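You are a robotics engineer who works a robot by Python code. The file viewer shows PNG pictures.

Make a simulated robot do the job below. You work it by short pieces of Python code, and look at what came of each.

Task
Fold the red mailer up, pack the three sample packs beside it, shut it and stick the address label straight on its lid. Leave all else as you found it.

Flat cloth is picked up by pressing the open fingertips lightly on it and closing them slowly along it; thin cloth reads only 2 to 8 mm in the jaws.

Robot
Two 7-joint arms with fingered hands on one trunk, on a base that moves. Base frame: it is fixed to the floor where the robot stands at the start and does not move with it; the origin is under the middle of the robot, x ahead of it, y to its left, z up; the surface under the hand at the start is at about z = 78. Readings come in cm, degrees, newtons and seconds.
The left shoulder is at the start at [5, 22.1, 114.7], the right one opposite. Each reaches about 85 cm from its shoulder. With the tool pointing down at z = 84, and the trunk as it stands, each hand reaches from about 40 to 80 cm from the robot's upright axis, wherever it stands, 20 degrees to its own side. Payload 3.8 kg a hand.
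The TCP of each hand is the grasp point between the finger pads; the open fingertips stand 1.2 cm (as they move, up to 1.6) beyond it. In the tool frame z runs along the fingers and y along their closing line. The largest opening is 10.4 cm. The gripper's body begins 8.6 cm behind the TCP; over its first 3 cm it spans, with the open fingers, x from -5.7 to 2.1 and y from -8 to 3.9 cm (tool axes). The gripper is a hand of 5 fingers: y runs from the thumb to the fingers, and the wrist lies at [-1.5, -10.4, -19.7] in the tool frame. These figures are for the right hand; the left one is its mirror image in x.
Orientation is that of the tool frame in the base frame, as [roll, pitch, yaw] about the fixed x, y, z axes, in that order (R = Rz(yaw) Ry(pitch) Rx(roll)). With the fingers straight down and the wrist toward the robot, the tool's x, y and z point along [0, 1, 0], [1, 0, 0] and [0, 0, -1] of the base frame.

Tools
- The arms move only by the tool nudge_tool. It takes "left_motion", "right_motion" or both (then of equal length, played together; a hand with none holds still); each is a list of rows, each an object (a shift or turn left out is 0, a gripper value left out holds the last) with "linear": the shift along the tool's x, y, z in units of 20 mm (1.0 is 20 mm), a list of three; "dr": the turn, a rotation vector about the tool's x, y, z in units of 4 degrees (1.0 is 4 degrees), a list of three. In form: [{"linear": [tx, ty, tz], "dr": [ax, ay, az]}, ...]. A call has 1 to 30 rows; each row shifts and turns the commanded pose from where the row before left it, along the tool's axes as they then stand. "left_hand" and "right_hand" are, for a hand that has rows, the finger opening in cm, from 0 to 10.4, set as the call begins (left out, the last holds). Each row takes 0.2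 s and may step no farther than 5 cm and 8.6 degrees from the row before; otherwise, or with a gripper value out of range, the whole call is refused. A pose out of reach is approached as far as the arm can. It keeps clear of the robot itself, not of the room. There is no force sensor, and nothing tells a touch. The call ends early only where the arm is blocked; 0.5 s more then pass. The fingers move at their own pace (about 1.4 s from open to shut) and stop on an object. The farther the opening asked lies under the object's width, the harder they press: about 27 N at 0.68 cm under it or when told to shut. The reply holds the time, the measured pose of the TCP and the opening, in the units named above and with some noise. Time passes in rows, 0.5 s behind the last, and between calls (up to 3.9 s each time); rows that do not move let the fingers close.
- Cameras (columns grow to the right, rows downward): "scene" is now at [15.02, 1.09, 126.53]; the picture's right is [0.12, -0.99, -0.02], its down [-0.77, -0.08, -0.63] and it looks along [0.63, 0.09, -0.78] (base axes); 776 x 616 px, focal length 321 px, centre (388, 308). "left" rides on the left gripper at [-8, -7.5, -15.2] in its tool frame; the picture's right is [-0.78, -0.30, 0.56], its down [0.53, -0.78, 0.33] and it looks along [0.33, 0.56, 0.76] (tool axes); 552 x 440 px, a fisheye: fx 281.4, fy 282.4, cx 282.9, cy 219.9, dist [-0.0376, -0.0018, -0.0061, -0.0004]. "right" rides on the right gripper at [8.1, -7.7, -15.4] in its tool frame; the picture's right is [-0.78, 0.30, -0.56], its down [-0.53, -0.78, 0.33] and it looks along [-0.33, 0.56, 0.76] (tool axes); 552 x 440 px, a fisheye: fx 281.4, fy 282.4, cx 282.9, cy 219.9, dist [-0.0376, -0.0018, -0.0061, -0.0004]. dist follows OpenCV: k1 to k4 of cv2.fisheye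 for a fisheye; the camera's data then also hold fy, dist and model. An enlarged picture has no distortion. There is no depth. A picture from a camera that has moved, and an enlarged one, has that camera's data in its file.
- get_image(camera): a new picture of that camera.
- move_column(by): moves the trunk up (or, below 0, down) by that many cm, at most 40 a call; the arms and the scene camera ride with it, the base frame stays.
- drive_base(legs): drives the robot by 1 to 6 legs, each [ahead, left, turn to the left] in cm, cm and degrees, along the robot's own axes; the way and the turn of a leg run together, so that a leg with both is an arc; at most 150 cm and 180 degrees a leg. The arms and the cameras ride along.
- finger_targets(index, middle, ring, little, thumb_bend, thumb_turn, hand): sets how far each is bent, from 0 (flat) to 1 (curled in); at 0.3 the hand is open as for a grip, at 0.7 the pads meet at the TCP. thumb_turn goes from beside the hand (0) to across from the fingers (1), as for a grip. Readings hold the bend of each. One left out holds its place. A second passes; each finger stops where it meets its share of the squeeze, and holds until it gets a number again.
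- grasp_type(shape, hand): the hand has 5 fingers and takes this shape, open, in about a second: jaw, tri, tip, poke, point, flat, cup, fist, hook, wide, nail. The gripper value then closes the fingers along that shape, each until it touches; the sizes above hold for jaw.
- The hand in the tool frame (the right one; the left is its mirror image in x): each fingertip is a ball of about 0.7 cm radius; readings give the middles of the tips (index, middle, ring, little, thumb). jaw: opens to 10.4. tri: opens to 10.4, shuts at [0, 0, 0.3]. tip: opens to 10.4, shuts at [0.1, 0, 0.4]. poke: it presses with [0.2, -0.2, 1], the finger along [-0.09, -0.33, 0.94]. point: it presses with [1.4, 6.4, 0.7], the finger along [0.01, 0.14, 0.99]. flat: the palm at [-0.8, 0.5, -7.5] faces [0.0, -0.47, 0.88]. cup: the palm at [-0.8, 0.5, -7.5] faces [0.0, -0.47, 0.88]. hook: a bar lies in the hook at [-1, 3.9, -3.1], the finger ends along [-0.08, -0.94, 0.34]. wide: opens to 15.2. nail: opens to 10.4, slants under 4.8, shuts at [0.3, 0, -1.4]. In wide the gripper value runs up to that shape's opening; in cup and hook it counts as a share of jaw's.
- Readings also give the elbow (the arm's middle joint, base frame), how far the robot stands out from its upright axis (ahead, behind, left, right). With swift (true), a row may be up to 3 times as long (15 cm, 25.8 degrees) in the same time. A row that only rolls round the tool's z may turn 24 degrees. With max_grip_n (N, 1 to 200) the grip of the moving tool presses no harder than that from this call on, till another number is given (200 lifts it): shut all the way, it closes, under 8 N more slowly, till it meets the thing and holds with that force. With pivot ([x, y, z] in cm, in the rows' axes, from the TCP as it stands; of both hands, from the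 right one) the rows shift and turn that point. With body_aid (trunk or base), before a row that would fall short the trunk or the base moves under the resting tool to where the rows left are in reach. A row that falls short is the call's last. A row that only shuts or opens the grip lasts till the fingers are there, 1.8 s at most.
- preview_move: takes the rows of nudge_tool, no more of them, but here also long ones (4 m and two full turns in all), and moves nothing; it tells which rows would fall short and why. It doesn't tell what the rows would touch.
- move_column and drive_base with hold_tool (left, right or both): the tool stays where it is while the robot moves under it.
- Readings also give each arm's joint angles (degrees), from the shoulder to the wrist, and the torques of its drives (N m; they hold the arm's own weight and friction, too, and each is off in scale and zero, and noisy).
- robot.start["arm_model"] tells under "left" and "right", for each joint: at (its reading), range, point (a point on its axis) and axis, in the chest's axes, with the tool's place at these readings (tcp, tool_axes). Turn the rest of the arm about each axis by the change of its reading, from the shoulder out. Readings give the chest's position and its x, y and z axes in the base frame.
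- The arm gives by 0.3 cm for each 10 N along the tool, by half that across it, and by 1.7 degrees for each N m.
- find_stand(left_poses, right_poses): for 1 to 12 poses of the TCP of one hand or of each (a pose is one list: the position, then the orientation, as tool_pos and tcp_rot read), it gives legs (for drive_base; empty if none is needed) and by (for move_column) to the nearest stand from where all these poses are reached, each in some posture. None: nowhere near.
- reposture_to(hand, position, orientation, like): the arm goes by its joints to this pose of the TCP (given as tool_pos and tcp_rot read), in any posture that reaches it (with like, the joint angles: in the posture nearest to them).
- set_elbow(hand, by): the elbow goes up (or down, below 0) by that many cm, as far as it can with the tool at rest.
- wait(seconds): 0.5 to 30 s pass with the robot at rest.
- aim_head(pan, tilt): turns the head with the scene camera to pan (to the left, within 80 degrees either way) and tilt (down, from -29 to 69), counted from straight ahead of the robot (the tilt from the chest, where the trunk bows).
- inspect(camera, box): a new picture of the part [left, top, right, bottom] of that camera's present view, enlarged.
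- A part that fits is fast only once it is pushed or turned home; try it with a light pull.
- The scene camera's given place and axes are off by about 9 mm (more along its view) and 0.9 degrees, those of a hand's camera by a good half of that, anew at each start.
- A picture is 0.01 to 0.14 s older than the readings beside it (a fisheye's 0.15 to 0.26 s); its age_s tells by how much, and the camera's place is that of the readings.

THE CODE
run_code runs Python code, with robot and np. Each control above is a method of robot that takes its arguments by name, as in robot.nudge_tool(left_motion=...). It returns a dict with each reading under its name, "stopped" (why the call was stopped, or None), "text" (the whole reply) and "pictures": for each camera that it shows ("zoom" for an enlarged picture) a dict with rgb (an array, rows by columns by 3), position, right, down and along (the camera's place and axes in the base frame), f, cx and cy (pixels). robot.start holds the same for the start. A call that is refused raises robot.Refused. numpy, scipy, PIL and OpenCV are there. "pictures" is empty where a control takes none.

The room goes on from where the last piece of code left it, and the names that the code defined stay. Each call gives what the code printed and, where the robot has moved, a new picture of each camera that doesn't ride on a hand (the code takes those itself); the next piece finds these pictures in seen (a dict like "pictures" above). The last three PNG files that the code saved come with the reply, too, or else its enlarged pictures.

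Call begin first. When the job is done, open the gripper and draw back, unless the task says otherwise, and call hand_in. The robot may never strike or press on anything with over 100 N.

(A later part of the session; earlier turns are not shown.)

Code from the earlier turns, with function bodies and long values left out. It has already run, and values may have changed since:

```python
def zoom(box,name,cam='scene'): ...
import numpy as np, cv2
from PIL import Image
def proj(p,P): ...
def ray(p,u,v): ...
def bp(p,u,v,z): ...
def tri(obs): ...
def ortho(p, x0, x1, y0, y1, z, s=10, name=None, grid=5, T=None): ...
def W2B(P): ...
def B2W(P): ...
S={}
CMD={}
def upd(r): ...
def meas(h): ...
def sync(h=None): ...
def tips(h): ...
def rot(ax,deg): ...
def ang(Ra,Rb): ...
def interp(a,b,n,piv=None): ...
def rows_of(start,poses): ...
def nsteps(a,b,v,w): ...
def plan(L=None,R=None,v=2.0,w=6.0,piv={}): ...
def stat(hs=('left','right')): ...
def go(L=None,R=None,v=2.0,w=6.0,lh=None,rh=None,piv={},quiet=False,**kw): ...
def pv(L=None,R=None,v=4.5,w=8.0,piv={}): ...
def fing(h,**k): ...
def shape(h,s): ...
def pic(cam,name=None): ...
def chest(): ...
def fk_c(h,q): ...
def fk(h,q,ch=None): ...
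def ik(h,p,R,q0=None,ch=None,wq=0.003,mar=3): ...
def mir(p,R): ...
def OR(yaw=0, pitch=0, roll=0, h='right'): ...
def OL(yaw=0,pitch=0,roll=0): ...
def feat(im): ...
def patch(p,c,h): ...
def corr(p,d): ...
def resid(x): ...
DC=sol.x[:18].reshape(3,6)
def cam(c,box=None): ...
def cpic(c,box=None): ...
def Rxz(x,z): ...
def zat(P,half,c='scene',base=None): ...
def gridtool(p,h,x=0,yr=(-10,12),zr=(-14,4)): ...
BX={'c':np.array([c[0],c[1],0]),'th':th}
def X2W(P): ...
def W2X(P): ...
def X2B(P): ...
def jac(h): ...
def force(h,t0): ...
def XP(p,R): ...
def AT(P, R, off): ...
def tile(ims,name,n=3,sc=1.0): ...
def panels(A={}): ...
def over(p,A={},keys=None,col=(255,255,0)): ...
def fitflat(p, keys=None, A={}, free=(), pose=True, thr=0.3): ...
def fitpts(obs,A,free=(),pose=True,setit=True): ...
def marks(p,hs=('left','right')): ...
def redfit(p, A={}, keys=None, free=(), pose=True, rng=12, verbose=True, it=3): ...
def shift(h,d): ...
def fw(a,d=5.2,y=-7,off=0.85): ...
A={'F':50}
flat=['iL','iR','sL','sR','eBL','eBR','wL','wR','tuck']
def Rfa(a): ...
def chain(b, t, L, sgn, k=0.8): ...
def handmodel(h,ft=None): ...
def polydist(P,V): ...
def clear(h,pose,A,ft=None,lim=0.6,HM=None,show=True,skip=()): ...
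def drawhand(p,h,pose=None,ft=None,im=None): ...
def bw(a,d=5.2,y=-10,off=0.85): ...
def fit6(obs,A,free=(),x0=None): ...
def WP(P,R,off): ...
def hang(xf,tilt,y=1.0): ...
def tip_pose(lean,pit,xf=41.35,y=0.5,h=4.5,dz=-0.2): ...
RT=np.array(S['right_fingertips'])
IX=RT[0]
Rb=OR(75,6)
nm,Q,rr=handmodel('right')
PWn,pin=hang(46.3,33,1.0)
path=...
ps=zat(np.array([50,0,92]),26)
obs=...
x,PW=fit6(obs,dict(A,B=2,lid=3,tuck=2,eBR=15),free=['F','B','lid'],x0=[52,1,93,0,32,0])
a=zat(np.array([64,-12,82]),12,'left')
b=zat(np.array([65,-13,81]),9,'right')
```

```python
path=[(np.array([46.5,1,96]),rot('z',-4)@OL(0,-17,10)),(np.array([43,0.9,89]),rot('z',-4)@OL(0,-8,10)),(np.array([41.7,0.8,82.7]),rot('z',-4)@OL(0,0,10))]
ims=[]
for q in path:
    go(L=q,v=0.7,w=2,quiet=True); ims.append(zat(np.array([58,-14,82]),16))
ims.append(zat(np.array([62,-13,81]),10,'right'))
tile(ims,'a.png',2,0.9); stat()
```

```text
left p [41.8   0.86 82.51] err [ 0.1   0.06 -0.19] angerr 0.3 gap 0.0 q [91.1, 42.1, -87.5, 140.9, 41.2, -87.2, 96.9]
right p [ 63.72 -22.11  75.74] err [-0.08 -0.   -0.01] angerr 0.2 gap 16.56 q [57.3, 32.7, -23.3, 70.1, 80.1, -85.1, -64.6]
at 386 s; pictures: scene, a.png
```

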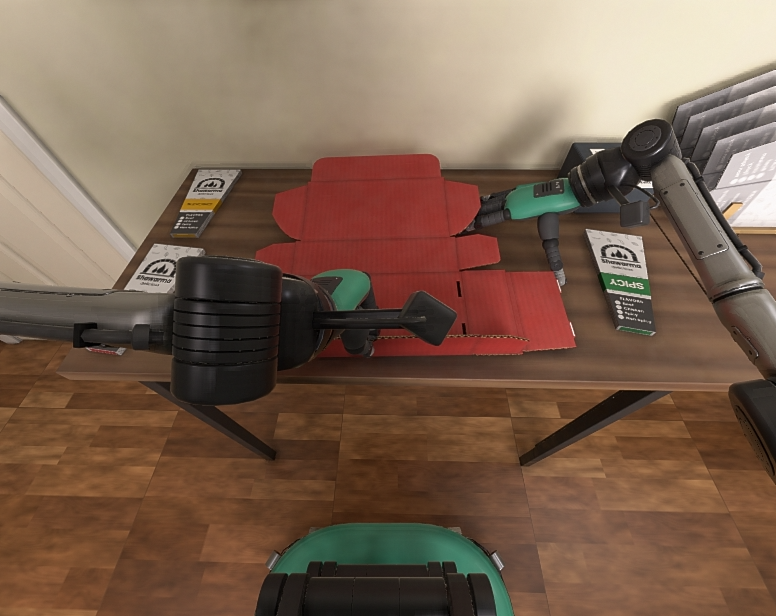

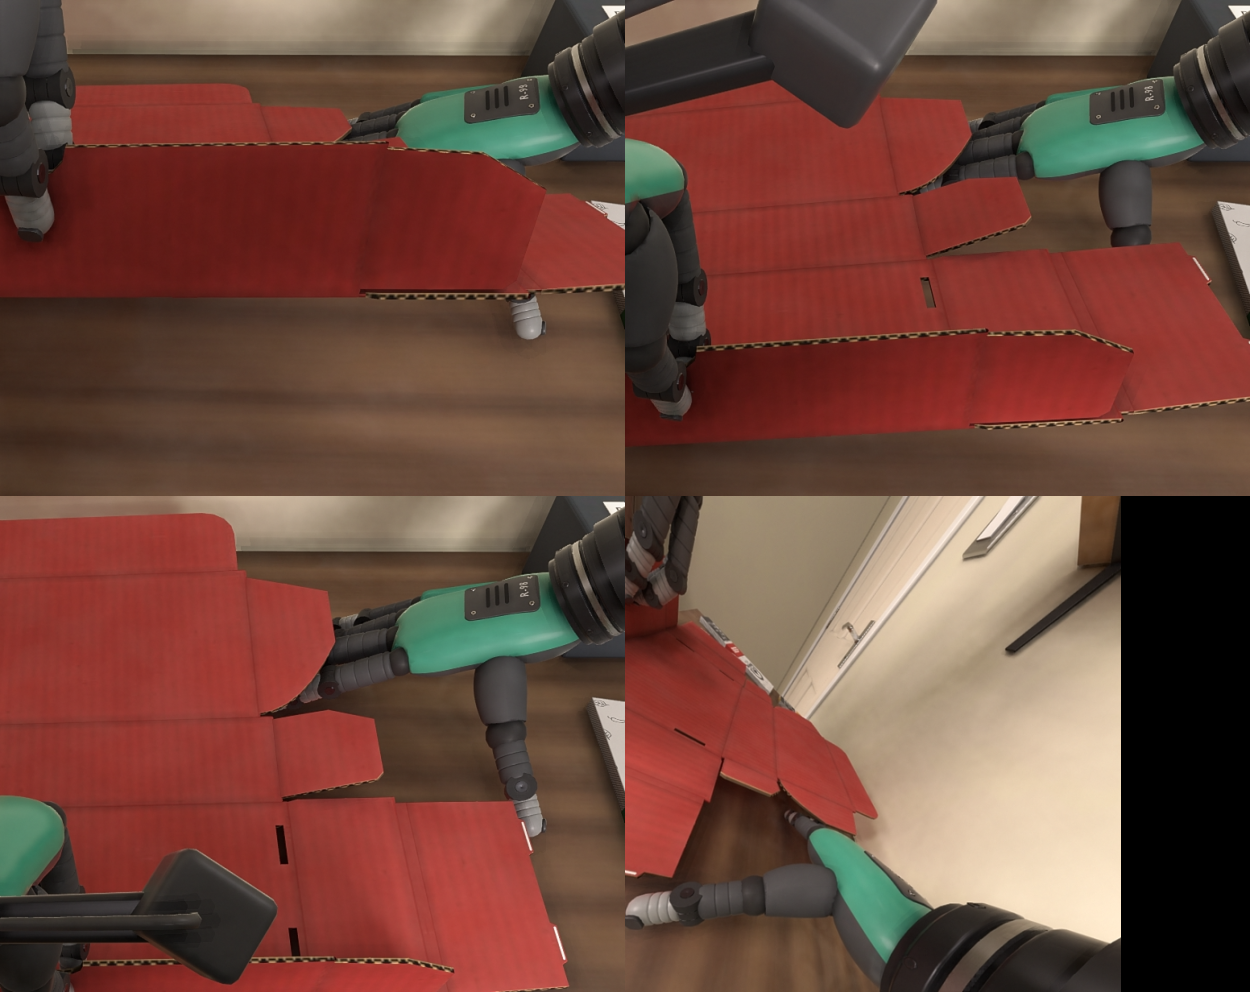

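```python
go(L=shift('left',[0,0,-0.4]),v=0.3,quiet=True)
go(L=CMD['left'],lh=3.5,max_grip_n=200,quiet=True); upd(robot.wait(seconds=0.5))
BX['c']=np.array([48.3,0.8,0]); BX['th']=0
Rh=OL(82,0,-15)
go(L=shift('left',[0,0,7]),v=1.5,quiet=True)
go(L=XP([1.5,0,88],Rh),lh=9,v=2,w=8,quiet=True); upd(robot.wait(seconds=0.5))
go(L=XP([1.5,0,83],Rh),v=1,quiet=True); tl=np.array(S['left_joint torques']); tr=np.array(S['right_joint torques'])
for z in [80.5,79.4,78.5]:
    go(L=XP([1.5,0,z],Rh),v=0.5,quiet=True); print(z,force('left',tl),force('right',tr),tips('right')[0],tips('left')[0])
ps=zat(np.array([54,-6,80]),22); Image.fromarray(over(ps,A,['base','iL','iR'])).save('b.png')
a=zat(np.array([62,-13,81]),10,'right'); Image.fromarray(a['rgb']).save('a.png')
```

```text
80.5 [ 1.38 -1.7  -1.98] [ 0.16  0.37 -0.5 ] [ 64.91 -12.76  79.32] [50.2  -4.55 79.97]
79.4 [ 0.67 -1.31  1.96] [0.24 0.64 0.12] [ 64.88 -12.73  79.34] [50.03 -4.38 78.96]
78.5 [ 0.47 -4.65 13.14] [ 0.43  0.28 -0.15] [ 64.66 -12.64  79.35] [49.96 -4.53 78.99]
at 398 s; pictures: scene, b.png, a.png
```

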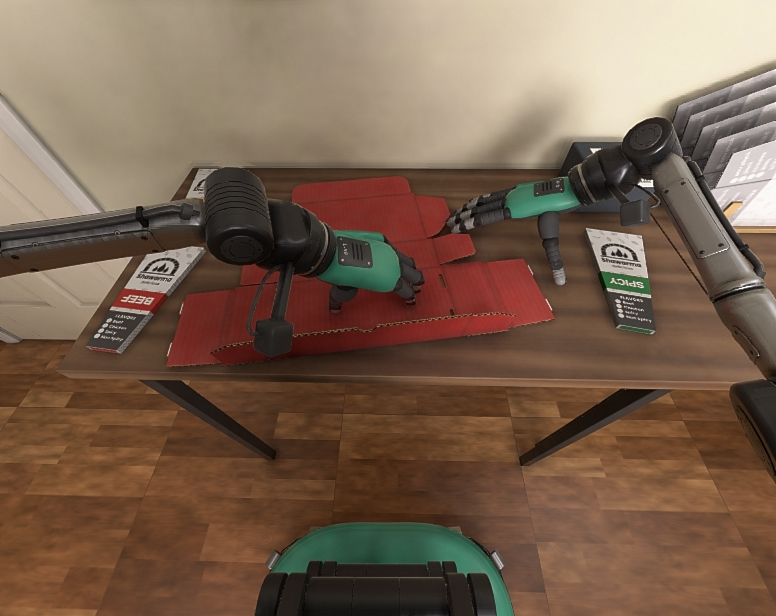

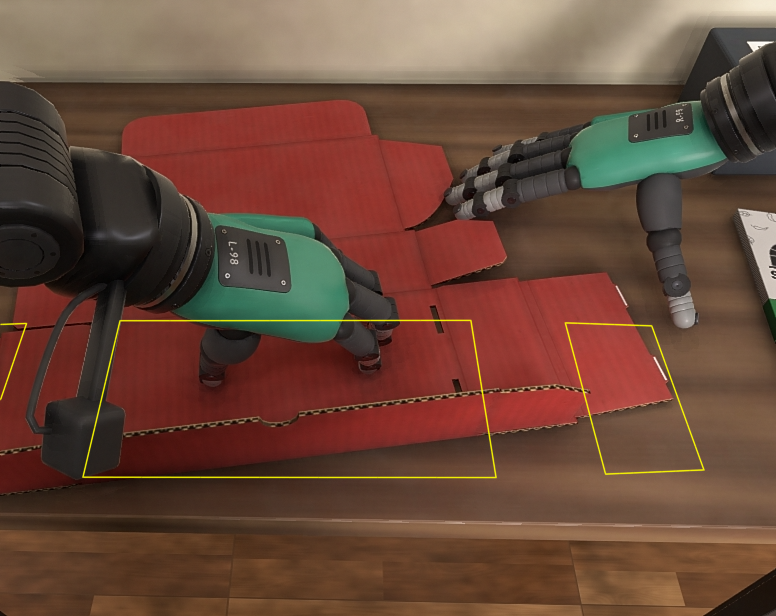

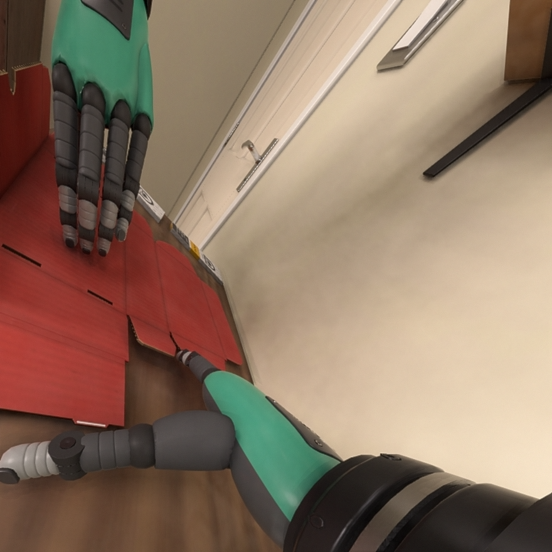

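```python
go(L=shift('left',[0,0,9]),R=[WP([60,-20,82],Rb,IX),WP([54,-20,92],Rb,IX)],v=1.5,quiet=True)
shape('right','jaw'); go(R=CMD['right'],rh=10.4,quiet=True); upd(robot.wait(seconds=2)); RT=np.array(S['right_fingertips']); print(RT)
def SH(a,yaw=0,dn=0):
    # palm-up at a=0, handshake at a=90; dn tips the fingers toward the outer side; yaw turns about the panel normal
    R0=np.array([[1,0,0],[0,0,-1],[0,1,0]],float).T
    return rot('y',-a)@rot('z',yaw)@rot('x',-dn)@R0
MI=RT[1]
for a_,P in [(0,[67,-12,79.6]),(30,[66,-11,84]),(60,[61,-10,89]),(90,[55,-10,89]),(110,[52,-10,85.5]),(137,[50,-10,83])]:
    for yaw in [0,-15]:
        R=SH(min(a_,100),yaw); ps_=WP(P,R,MI); q,e,pts=ik('right',*ps_,q0=[50,40,-30,70,0,60,0]); q2,e2,_=ik('right',*ps_,q0=[57,33,-23,70,80,-85,30])
        print(a_,yaw,'e %.1f'%e,np.round(q),'e %.1f'%e2,np.round(q2),'wrist',pts[5].round(0),clear('right',ps_,{},show=False,skip=list(panels()),lim=1))
p=zat(np.array([52,4,78]),27); BX['c']=np.array([49.5,3,0]); BX['th']=7
redfit(p,A,keys=flat,rng=25,it=4); Image.fromarray(over(p,A)).save('b.png')
```

```text
[[ 0.65  5.89  0.34]
 [-1.09  6.05  0.54]
 [-2.8   5.98  0.1 ]
 [-4.3   5.75 -1.94]
 [-0.04 -5.97  0.15]]
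0 0 e 0.0 [ 81.  36. -60.  55. -63.  80. -81.] e 0.0 [ 68.  23. -22.  55.  85. -95. 102.] wrist [ 67. -32.  96.] {'table': ('middle2', 0.3)}
0 -15 e 0.0 [ 72.  46. -55.  76. -69.  64. -62.] e 0.0 [ 55.  27. -17.  76.  81. -84. 120.] wrist [ 61. -31.  96.] {'table': ('middle2', 0.3)}
30 0 e 0.0 [ 64.  51. -46.  89. -71.  58. -88.] e 0.0 [ 49.  30. -13.  89.  83. -79.  94.] wrist [ 57. -31.  98.] {}
30 -15 e 0.0 [ 55.  56. -43. 100. -76.  40. -76.] e 0.0 [ 36.  23.  -4. 100.  73. -72. 104.] wrist [ 53. -30.  95.] {}
60 0 e 0.0 [  39.   64.  -30.  116.  -75.   32. -105.] e 0.0 [ 26.  23.   3. 116.  76. -70.  75.] wrist [ 47. -30.  97.] {}
60 -15 e 0.0 [  24.   58.  -20.  119.  -74.   21. -105.] e 0.0 [ 17.  12.   7. 119.  75. -62.  75.] wrist [ 44. -29.  92.] {}
90 0 e 0.0 [ 42.  81. -57. 126.  44.  19. 110.] e 0.0 [  4.   9.  11. 126.  86. -61.  30.] wrist [ 38. -30.  89.] {}
90 -15 e 0.0 [ 36.  74. -57. 120.  47.  33. 109.] e 0.0 [  2.   1.  12. 120.  98. -60.  23.] wrist [ 39. -29.  83.] {'table': ('wrist', 0.3)}
110 0 e 0.0 [ 31.  77. -56. 122.  45.  31.  92.] e 0.0 [ -4.   2.  14. 122.  96. -64.   5.] wrist [ 36. -30.  82.] {'table': ('wrist', 0.1)}
110 -15 e 0.0 [ 30.  69. -59. 113.  40.  45. 101.] e 0.0 [ -2.  -5.  15. 113. 107. -69.   0.] wrist [ 37. -29.  77.] {'table': ('flange', -3.3)}
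137 0 e 0.0 [ 27.  77. -58. 121.  45.  35.  88.] e 0.0 [ -8.  -1.  15. 121.  98. -66.  -1.] wrist [ 34. -30.  80.] {'table': ('flange', -1.0)}
137 -15 e 0.0 [ 27.  68. -61. 111.  39.  49.  98.] e 0.0 [ -5.  -6.  16. 111. 108. -72.  -4.] wrist [ 35. -29.  75.] {'table': ('flange', -5.3)}
n 156 med 1.25 c [50.06  1.81  0.  ] th 8.2 {}
at 408 s; pictures: scene, b.png
```

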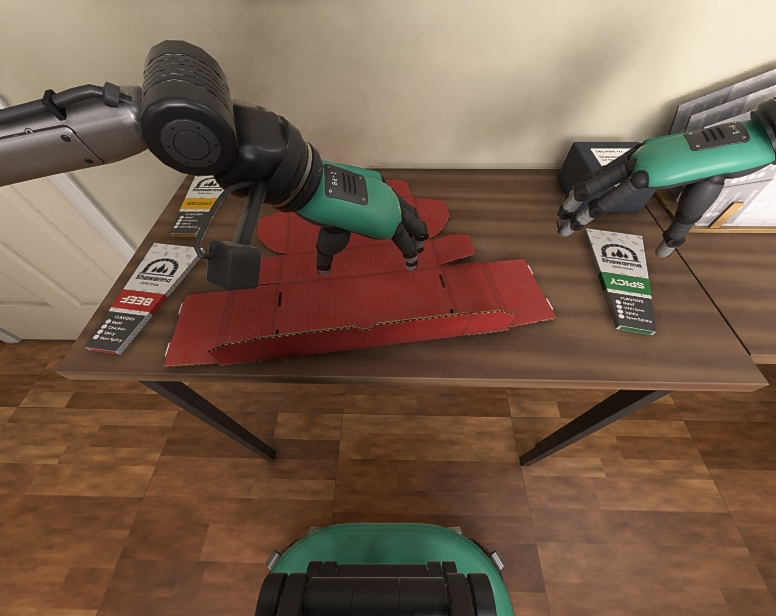

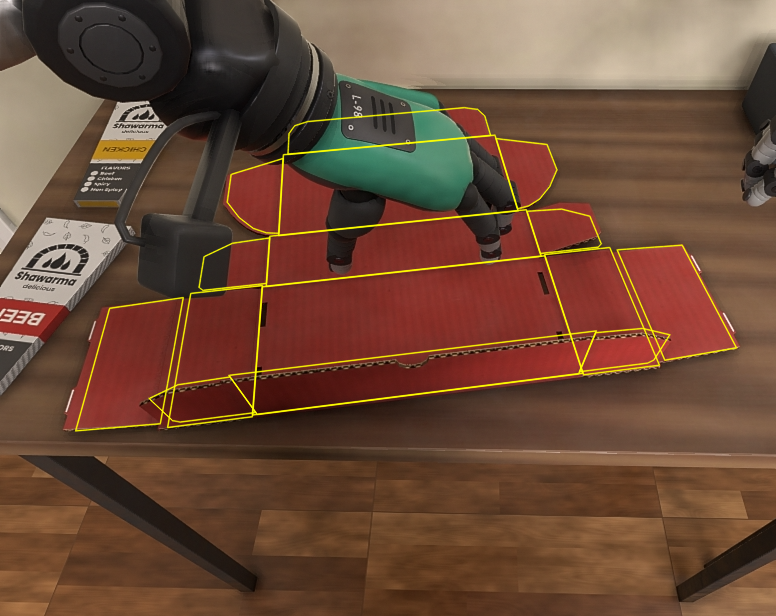

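```python
A['F']=82; BX['c']=np.array([50.0,2.1,0])
go(R=WP([56,-20,97],OR(80,0),MI),v=2.5,quiet=True)
Rs=SH(0,-8)
mid=[WP([56,-20,99],OR(85,45,-0),MI)]
seq=[WP([58,-22,98],SH(90,30),MI),WP([62,-22,94],SH(45,10),MI),WP([64,-21,88],Rs,MI)]
pv(R=seq)
for s_ in seq: clear('right',s_,A,lim=3)
go(R=seq,v=2.5,w=8)
Rg=OL(0,0,10)
go(L=[shift('left',[0,0,3]),XP([-7.0,0,90],Rg)],v=2.5,w=7,lh=3)
go(L=XP([-7.0,0,82.5],Rg),v=1.5)
go(L=CMD['left'],lh=0,max_grip_n=18,quiet=True); upd(robot.wait(seconds=1)); print(S['left_fingertips'])
```

```text
every row is in reach
right fingertips at the last pose, as now bent (base frame): [[60.6, -0.1, 88.2], [59.1, 0.8, 88.1], [57.4, 1.1, 88.1], [55.2, 0.0, 88.3], [60.0, 0.0, 100.1]]
{}
{'shelf': ('camera', 2.9)}
{}
right p [ 65.14 -21.59  94.19] err [0.13 0.1  0.14] angerr 0.4 gap 9.65 q [70.7, 48.0, -35.0, 71.4, 109.3, -88.7, 112.8]
left p [43.08  1.21 89.88] err [ 0.01  0.11 -0.12] angerr 0.4 gap 3.03 q [101.0, 36.6, -80.4, 138.2, 55.3, -99.5, 107.4]
left p [42.92  1.25 82.33] err [-0.15  0.15 -0.17] angerr 0.2 gap 3.03 q [94.8, 37.6, -90.8, 138.0, 41.6, -94.1, 110.0]
[[-0.57, 0.42, 0.26], [1.15, 0.42, 0.32], [2.75, 0.41, -0.08], [4.29, 0.22, -1.2], [0.0, -0.8, 0.19]]
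at 425 s; pictures: scene
```

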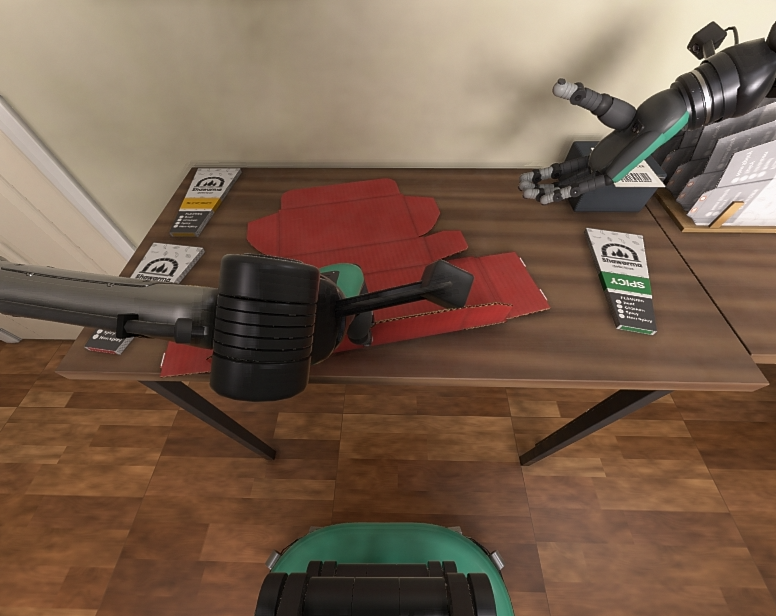

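```python
path=[(np.array([42.7,0.8,86]),rot('z',-5)@OL(0,-4,10)),(np.array([45.5,0.8,94]),rot('z',-4)@OL(0,-15,10)),(np.array([48.3,0.8,99.3]),rot('z',-3)@OL(0,-23,10))]
go(L=path,v=0.9,w=2)
a=zat(np.array([60,-10,84]),14,'left'); ps=zat(np.array([50,0,92]),26)
Image.fromarray(ps['rgb']).save('b.png'); Image.fromarray(a['rgb']).save('a.png')
```

```text
left p [48.1   0.93 99.03] err [-0.2   0.13 -0.27] angerr 0.3 gap 0.01 q [109.2, 32.3, -70.1, 105.9, 89.9, -96.3, 71.8]
at 433 s; pictures: scene, b.png, a.png
```

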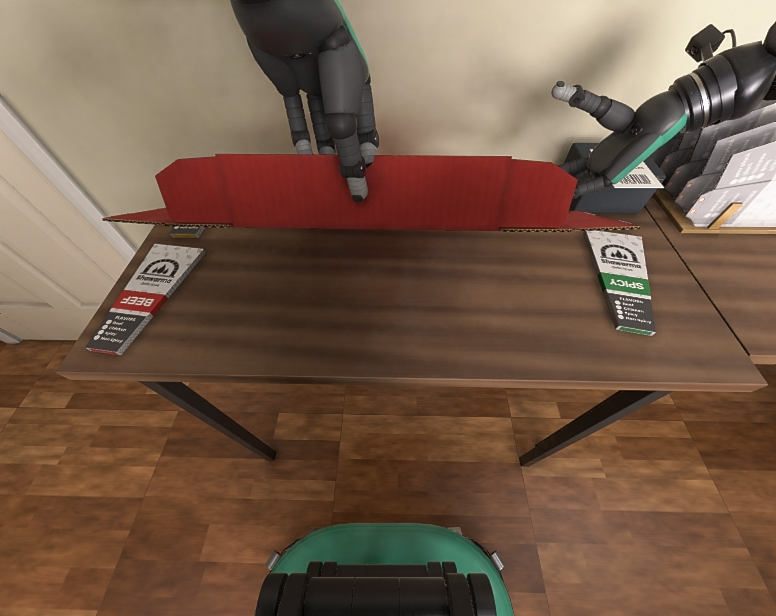

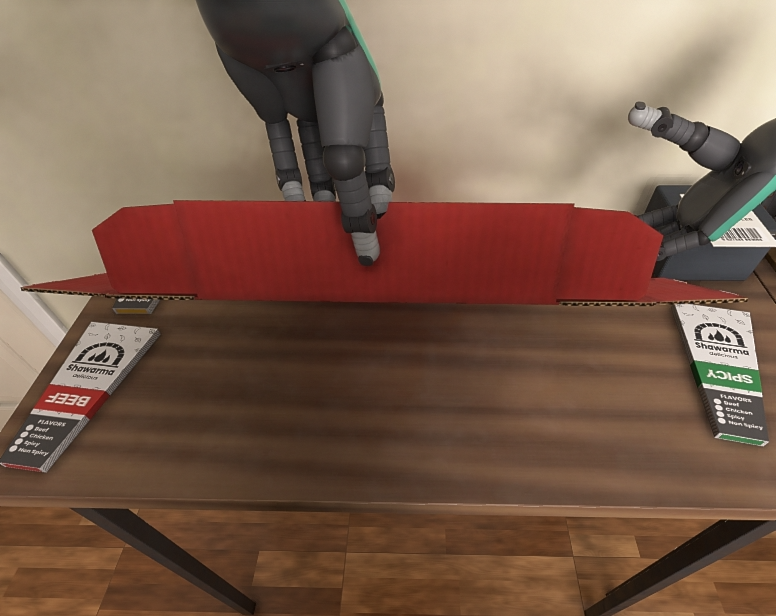

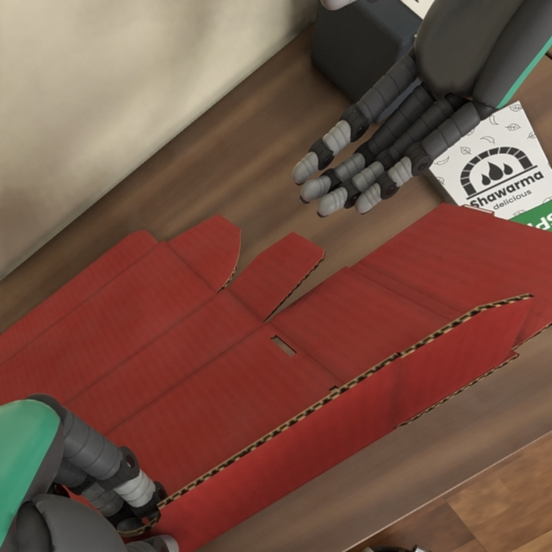

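```python
obs=[(a,None,[3.45,-12.3,78],284,345),(a,'sR',2,347,266),(a,'iR',2,446,202),(a,'wR',5,218,214),(a,'wR',4,240,229),(a,'tuck',0,158,241),(a,'eBR',0,266,319),
     (ps,'iL',1,21,289),(ps,'iR',1,747,300),(ps,'eFL',3,93,230),(ps,'eFR',3,663,234),(ps,'F',1,573,204),(ps,'F',2,174,200)]
x,PW=fit6(obs,dict(A,B=2,lid=3,tuck=2,eBR=15),free=['F','B','lid'],x0=[52,1,93,0,32,0])
for k in ['base','B','lid','wR','iR']: print(k,PW[k].round(1).tolist())
RT=np.array(S['right_fingertips']); MI=RT[1]; nm,Q,rr=handmodel('right')
Rs=SH(0,-6,-3)
for P in [[62,-20.5,88],[62,-20.5,80.5],[64,-16,79.9],[65.5,-11.2,79.9]]:
    ps_=WP(P,Rs,MI); Qw=ps_[0]+Q@Rs.T; print(P,clear('right',ps_,{},show=False,skip=list(panels()),lim=2),{k:(str(nm[np.argmin(polydist(Qw,V)-rr)]),round(float((polydist(Qw,V)-rr).min()),1)) for k,V in PW.items() if (polydist(Qw,V)-rr).min()<1.5})
print((ps_[0]+RT@Rs.T).round(1))
pv(R=[WP([62,-20.5,80.5],Rs,MI),WP([65.5,-11.2,79.9],Rs,MI)])
```

```text
[52.15  0.55 92.59 -0.37 30.34 -2.17 83.16  0.73  4.19] res [-0.19 -0.06 -0.15 -0.13 -0.05  0.19  0.06 -0.13  0.06  0.02  0.08  0.04 -0.35  0.06  0.07  0.38  0.24  0.35 -0.02 -0.19  0.07 -0.04  0.09 -0.22 -0.03 -0.16
  0.01 -0.01  0.01]
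base [[46.1, -12.2, 95.9], [47.0, 13.8, 95.8], [58.2, 13.3, 89.3], [57.3, -12.7, 89.4]]
B [[57.3, -12.3, 89.4], [62.8, -12.5, 86.2], [63.7, 12.8, 86.1], [58.2, 13.0, 89.3]]
lid [[62.8, -11.7, 86.3], [74.1, -12.1, 80.9], [75.0, 11.5, 80.7], [63.6, 11.9, 86.1]]
wR [[63.1, -11.7, 86.1], [63.3, -12.9, 86.0], [64.0, -14.2, 85.7], [65.5, -15.8, 84.9], [67.7, -17.2, 83.9], [71.7, -17.4, 82.0], [73.6, -12.1, 81.1]]
iR [[46.1, -19.1, 95.8], [46.2, -25.4, 95.7], [56.3, -25.8, 89.8], [56.8, -19.5, 89.6]]
[62, -20.5, 88] {} {'iR': ('little1', 0.8)}
[62, -20.5, 80.5] {'table': ('middle1', 1.1)} {}
[64, -16, 79.9] {'table': ('middle1', 0.5)} {}
[65.5, -11.2, 79.9] {'table': ('middle1', 0.5)} {'wR': ('index1', 1.4)}
[[ 67.2 -11.6  80. ]
 [ 65.5 -11.2  79.9]
 [ 63.8 -11.5  79.9]
 [ 62.  -13.3  80.1]
 [ 66.4 -12.3  91.9]]
every row is in reach
right fingertips at the last pose, as now bent (base frame): [[65.0, 8.9, 80.1], [63.5, 9.7, 80.0], [61.8, 10.0, 80.0], [59.6, 8.7, 80.1], [64.1, 8.4, 92.0]]
at 435 s; pictures: scene
```

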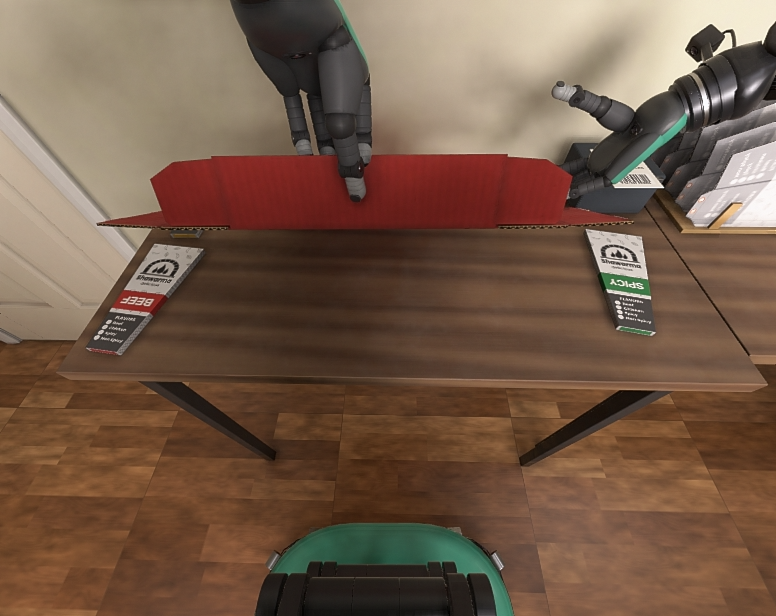

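```python
go(R=[WP([63.5,-20.5,87],Rs,MI),WP([63.5,-20.5,80.5],Rs,MI)],v=1.5,w=4,quiet=True)
go(R=[WP([64.5,-16,79.9],Rs,MI),WP([65.5,-10.2,79.9],Rs,MI)],v=0.8)
ims=[zat(np.array([64,-12,82]),12,'left')]
path=[(np.array([46,0.6,95]),rot('z',-4)@OL(0,-16,10)),(np.array([43,0.5,89]),rot('z',-4)@OL(0,-8,10)),(np.array([41.5,0.5,82.4]),rot('z',-4)@OL(0,0,10))]
for q in path:
    go(L=q,v=0.7,w=2,quiet=True); ims.append(zat(np.array([58,-14,82]),16))
tile(ims,'a.png',2,0.9); stat()
```

```text
right p [ 66.65 -11.09  86.02] err [0.15 0.08 0.11] angerr 0.6 gap 9.65 q [65.6, 36.8, -40.0, 70.0, 104.9, -77.1, 110.3]
left p [41.53  0.45 82.25] err [ 0.03 -0.05 -0.15] angerr 0.3 gap 0.01 q [95.0, 40.6, -92.0, 140.5, 41.1, -86.2, 100.4]
right p [ 66.58 -11.19  85.96] err [ 0.09 -0.03  0.05] angerr 0.3 gap 9.57 q [66.1, 37.3, -41.4, 69.8, 105.9, -76.4, 109.9]
at 450 s; pictures: scene, a.png
```

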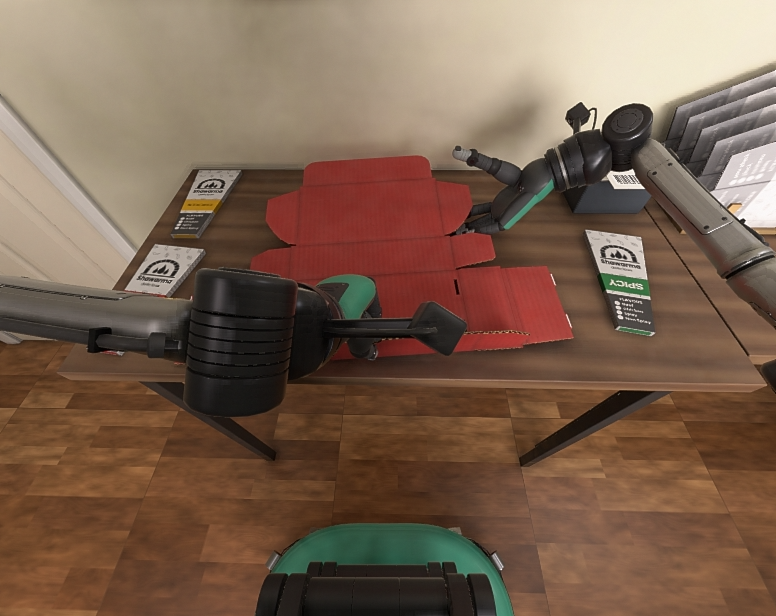

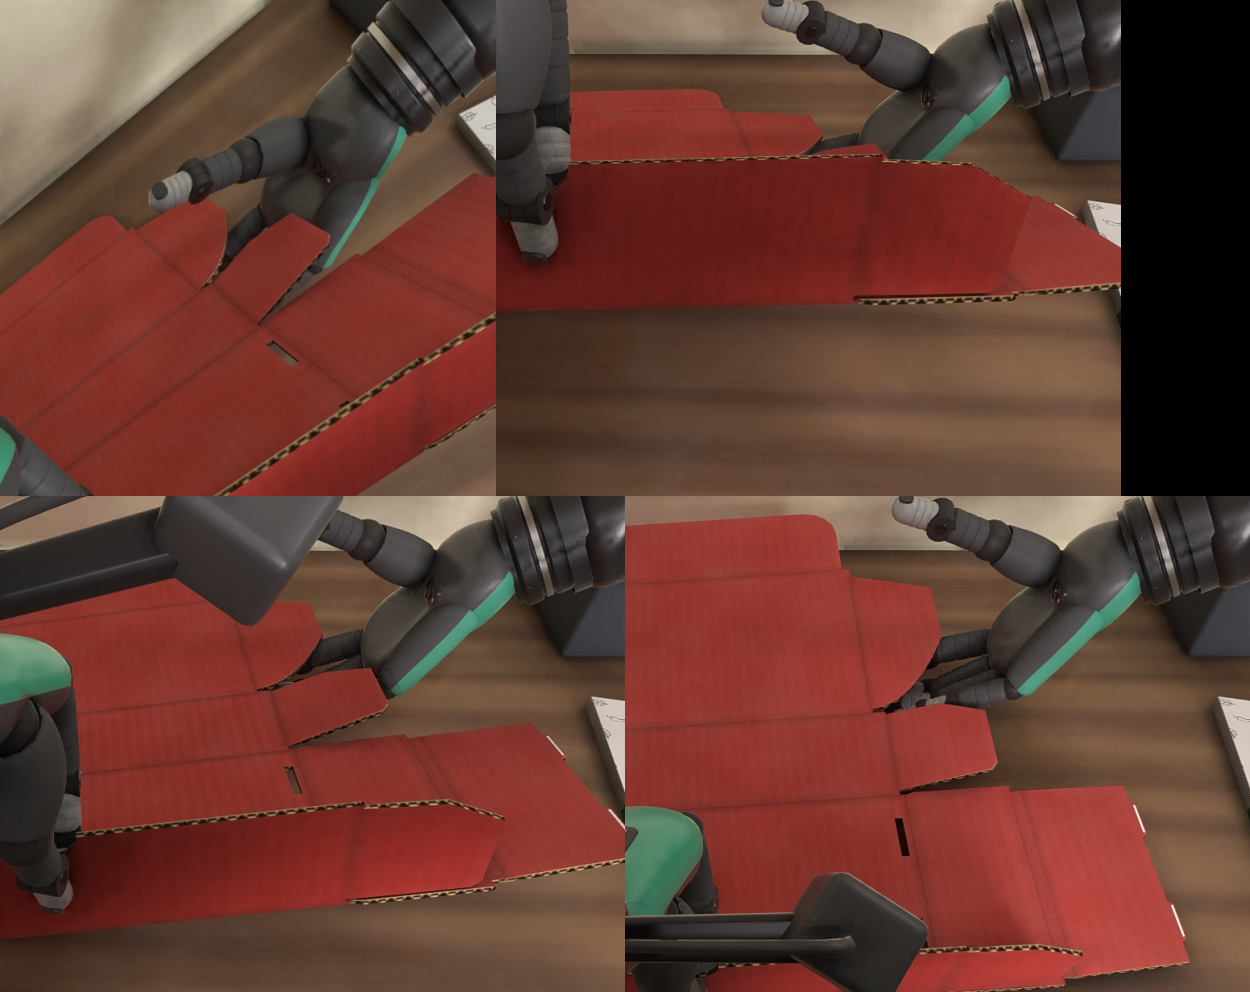

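```python
go(R=shift('right',[0,0.5,-0.6]),rh=6,quiet=True,v=0.15)
go(R=shift('right',[0,0.8,-1.0]),rh=3,quiet=True,v=0.3)
clear('right',CMD['right'],{},skip=list(panels()),lim=3)
go(R=shift('right',[0,0.3,-0.5]),rh=0,max_grip_n=8,v=0.15); upd(robot.wait(seconds=1)); print(tips('right'))
clear('right',meas('right'),{},skip=list(panels()),lim=3)
ps=zat(np.array([58,-10,82]),18); a=zat(np.array([64,-10,83]),8,'right')
tile([ps,a],'a.png')
```

```text
{'table': ('middle1', 0.4)}
right p [66.49 -9.51 83.94] err [-0.01  0.05  0.13] angerr 0.5 gap 0.83 q [64.3, 35.5, -42.2, 69.6, 104.6, -74.0, 109.1]
[[ 67.12  -9.08  83.15]
 [ 65.53  -8.96  82.54]
 [ 63.83  -9.1   82.05]
 [ 62.05 -10.07  81.19]
 [ 66.45  -9.31  84.52]]
{'table': ('middle1', 0.7)}
at 457 s; pictures: scene, a.png
```

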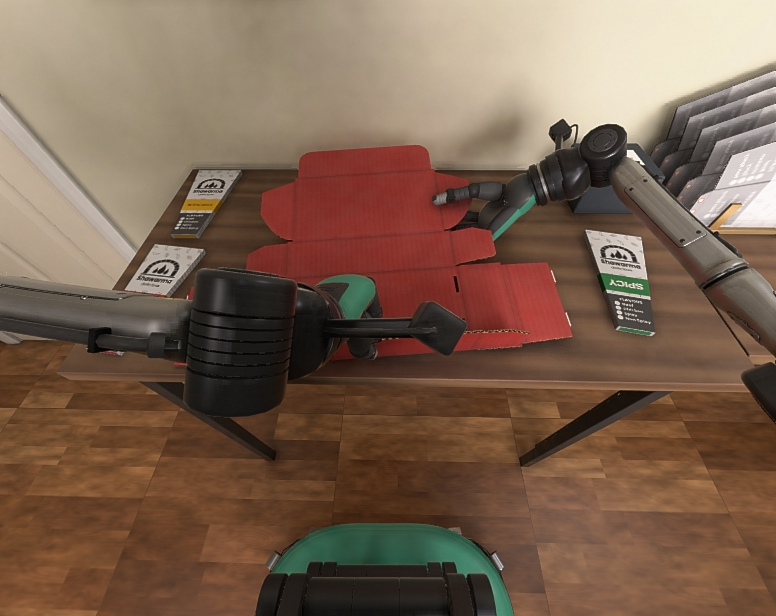

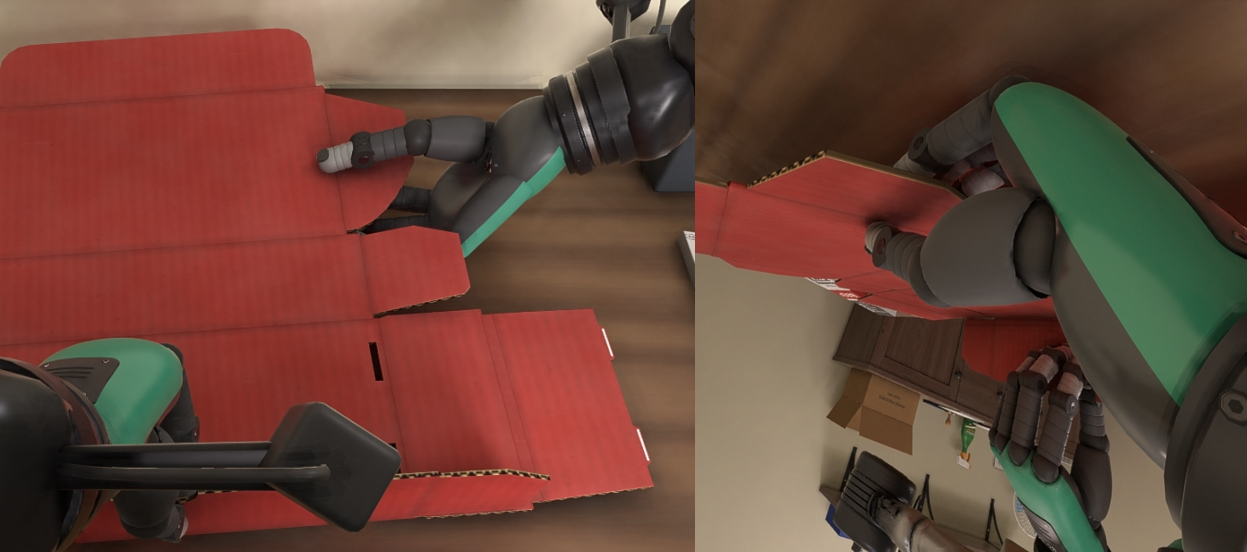

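```python
go(R=shift('right',[0,-1.5,0]),v=0.4,quiet=True)
go(L=CMD['left'],lh=3.5,quiet=True); upd(robot.wait(seconds=0.5))
BX['c']=np.array([48.5,1.0,0]); BX['th']=0
Rh=OL(82,0,-15)
go(L=shift('left',[0,0,7]),v=1.5,quiet=True)
go(L=XP([1.5,0,89],Rh),lh=9,v=2,w=8,quiet=True); upd(robot.wait(seconds=0.5))
ims=[over(zat(np.array([54,-4,80]),22),A,['base','iL','iR'])]
go(L=XP([1.5,0,84],Rh),v=1,quiet=True); tl=np.array(S['left_joint torques']); tr=np.array(S['right_joint torques'])
for z in [81,79.4,78.5]:
    go(L=XP([1.5,0,z],Rh),v=0.5,quiet=True); print(z,force('left',tl),force('right',tr),tips('right')[0],tips('left')[0])
ps=zat(np.array([54,-4,80]),22); ims.append(over(ps,A,['base','iL','iR'])); tile(ims,'a.png')
```

```text
81 [ 1.39 -1.63  0.89] [ 0.07 -0.3  -0.6 ] [ 67.09 -10.62  83.27] [50.43 -4.22 80.46]
79.4 [ 2.09 -3.66  8.74] [-2.5  -1.14 -4.63] [ 67.01 -10.35  83.23] [50.53 -4.13 79.41]
78.5 [ 4.88 -7.72 13.31] [-2.14  1.33 -7.21] [ 67.02 -10.58  83.21] [50.58 -4.23 79.02]
at 470 s; pictures: scene, a.png
```

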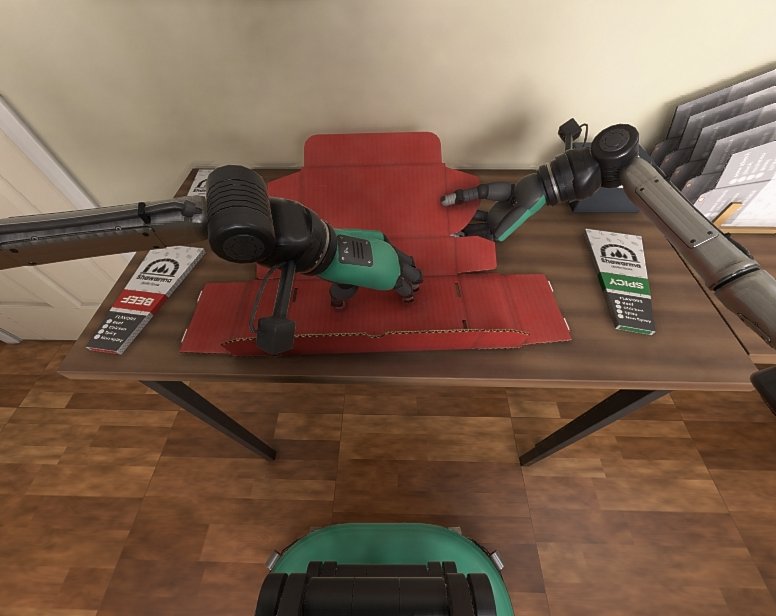

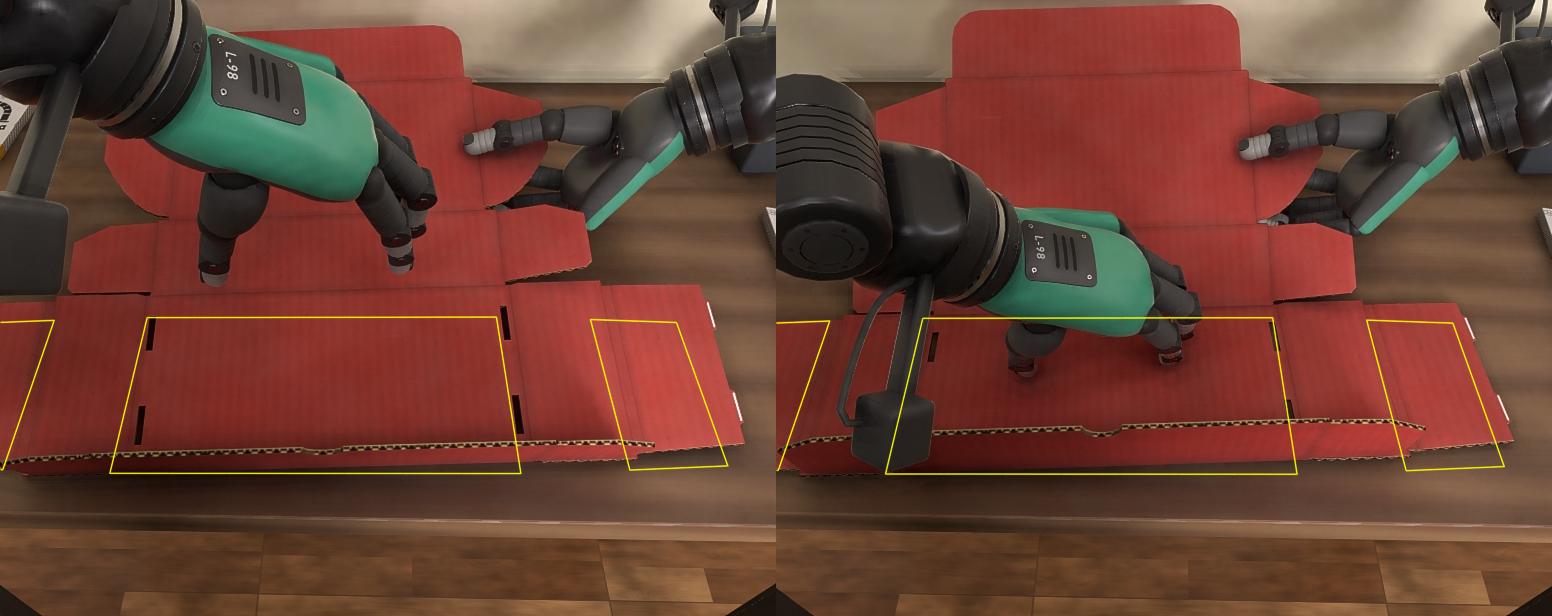

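```python
obs=[(ps,None,[3.45,-12.3,78],498,337),(ps,None,[3.45,12.3,78],157,347),(ps,'iR',1,738,440),(ps,'iR',2,684,304),(ps,'sR',2,587,301),(ps,'tuck',0,463,70),(ps,'tuck',7,177,77),(ps,'wR',5,543,96),(ps,'B',1,493,225),(ps,'eFR',3,650,427)]
pf=corr(seen['scene'],DC[2]); obs+=[(pf,'iL',1,181,353),(pf,'iL',2,207,283),(pf,'eFL',3,222,345)]
x,PW=fit6(obs,dict(A,B=20,lid=5,tuck=0),free=['F','B','lid'],x0=[49,0.5,78,0,0,1])
for k in ['base','B','lid']: print(k,PW[k].round(1).tolist())
print(tips('right'))
```

```text
[49.08  0.2  78.29 -0.18 -0.82  2.03 80.98 22.5   6.21] res [ 0.13 -0.16  0.01 -0.11 -0.02  0.21 -0.26 -0.08 -0.02 -0.18  0.25 -0.08  0.03  0.01 -0.01  0.17 -0.11 -0.12  0.11  0.09  0.07  0.07  0.03  0.27 -0.2  -0.15
 -0.01  0.03  0.01]
base [[43.1, -13.0, 78.2], [42.2, 13.0, 78.2], [55.1, 13.4, 78.3], [56.0, -12.6, 78.4]]
B [[56.0, -12.2, 78.4], [61.8, -12.0, 80.9], [60.9, 13.3, 80.9], [55.1, 13.1, 78.3]]
lid [[61.8, -11.1, 80.9], [72.7, -10.7, 87.1], [71.9, 12.8, 87.0], [60.9, 12.4, 80.9]]
[[ 67.02 -10.58  83.21]
 [ 65.32 -10.41  82.3 ]
 [ 63.59 -10.38  81.5 ]
 [ 61.93 -11.64  80.61]
 [ 66.05 -10.66  84.25]]
at 470 s; pictures: none, as the robot has not moved
```

```python
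BX['c']=np.array([49.08,0.2,0]); BX['th']=2.0
for a_ in [70,80,85,90]: print(a_,clear('left',meas('left'),dict(A,B=a_,lid=15),show=False,skip=['base']))
P0=W2X(CMD['right'][0]); d=P0-[6.45,0,78.1]; r0=np.hypot(d[0],d[2]); f0=np.degrees(np.arctan2(d[2],d[0])); print(P0,r0,f0)
def arcR(f,r=r0,y=P0[1]):
    roll=np.interp(f,[f0,45,90],[0,48,95]); ff=np.radians(f)
    return XP([6.45+r*np.cos(ff),y,78.1+r*np.sin(ff)],SH(roll,-6+np.interp(f,[f0,60],[0,6]),-3))
for f in [35,45,60,75,88]: print(f,clear('right',arcR(f),{},show=False,skip=list(panels()),lim=1))
pv(R=[arcR(f) for f in [35,45,60,75,88]])
go(L=shift('left',[0,0,-0.3]),quiet=True)
ims=[]
for fs in [[33,39,45],[52,60],[68,76]]:
    go(R=[arcR(f) for f in fs],rh=1.2,max_grip_n=200,v=0.6,w=4,quiet=True); print(fs[-1],W2X(tips('right')[:3]).round(1).tolist(),force('left',tl))
    ims.append(over(zat(np.array([54,-4,86]),22),dict(A,B=fs[-1]-7,lid=15),['base','iR','B','lid']))
tile(ims,'a.png',3,0.8)
```

```text
70 {'table': ('index3', 0.4)}
80 {'table': ('index3', 0.4)}
85 {'table': ('index3', 0.4)}
90 {'B': ('little3', 0.5), 'table': ('index3', 0.4)}
[ 17.01 -11.87  83.81] 12.007253464002426 28.413599524258004
35 {'table': ('little1', 1.0)}
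45 {}
60 {}
75 {}
88 {}
every row is in reach
right fingertips at the last pose, as now bent (base frame): [[55.4, 12.6, 90.8], [56.4, 12.4, 89.2], [57.1, 11.9, 87.5], [57.6, 10.5, 86.0], [54.3, 12.7, 90.0]]
45 [[15.8, -11.3, 86.6], [15.1, -11.3, 85.1], [13.9, -11.5, 83.8]] [ 3.67 -6.45 16.81]
60 [[13.7, -11.3, 88.8], [13.2, -11.3, 87.2], [12.4, -11.6, 85.6]] [ 3.96 -6.41 16.86]
76 [[10.3, -11.4, 90.4], [10.3, -11.4, 88.7], [10.0, -11.7, 86.9]] [ 3.63 -6.06 16.99]
at 477 s; pictures: scene, a.png
```

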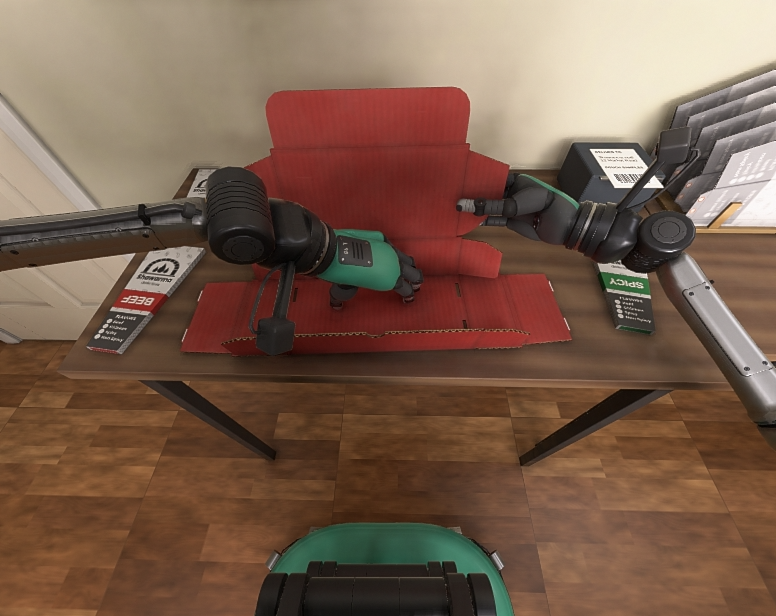

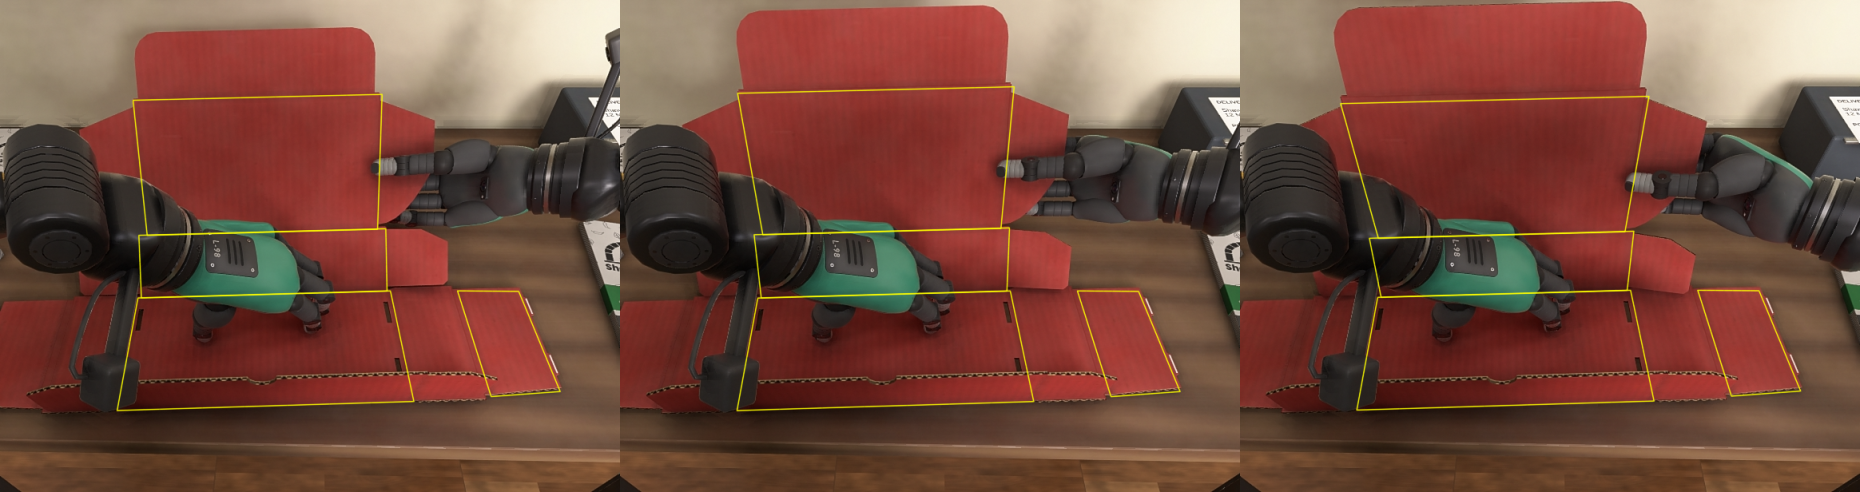

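```python
def arcR(f,r=r0,y=P0[1]):
    roll=np.interp(f,[f0,45,90,115],[0,48,95,118]); ff=np.radians(f)
    return XP([6.45+r*np.cos(ff),y,78.1+r*np.sin(ff)],SH(roll,np.interp(f,[f0,60,76,115],[-6,0,0,22]),-3))
for f in [88,98,112]: print(f,clear('right',arcR(f),dict(A,B=f-6,lid=13),show=False,lim=1))
go(R=[arcR(f) for f in [84,91,98]],v=0.6,w=4)
ims=[over(zat(np.array([54,-4,86]),22),dict(A,B=92,lid=13),['base','iR','B','lid'])]
go(R=[arcR(f) for f in [88,78,68,58,50]],v=0.8,w=5,rh=3)
ims.append(over(zat(np.array([54,-4,86]),22),dict(A,B=52,lid=0),['base','iR','B','lid']))
tile(ims,'a.png',2,0.9)
```

```text
88 {'lid': ('thumb3', 0.2), 'wR': ('thumb3', 0.2)}
98 {'lid': ('thumb3', 0.2), 'wR': ('thumb3', 0.2)}
112 {'lid': ('thumb3', 0.1), 'wR': ('thumb3', 0.1)}
right p [ 54.22 -11.53  90.3 ] err [-0.05 -0.04  0.31] angerr 0.5 gap 0.85 q [17.2, 41.3, -5.6, 113.9, 108.1, -40.2, 12.6]
right p [ 63.59 -11.26  87.44] err [-0.07 -0.1   0.14] angerr 0.4 gap 3.04 q [45.1, 42.1, -27.8, 89.1, 106.0, -50.8, 62.3]
at 484 s; pictures: scene, a.png
```

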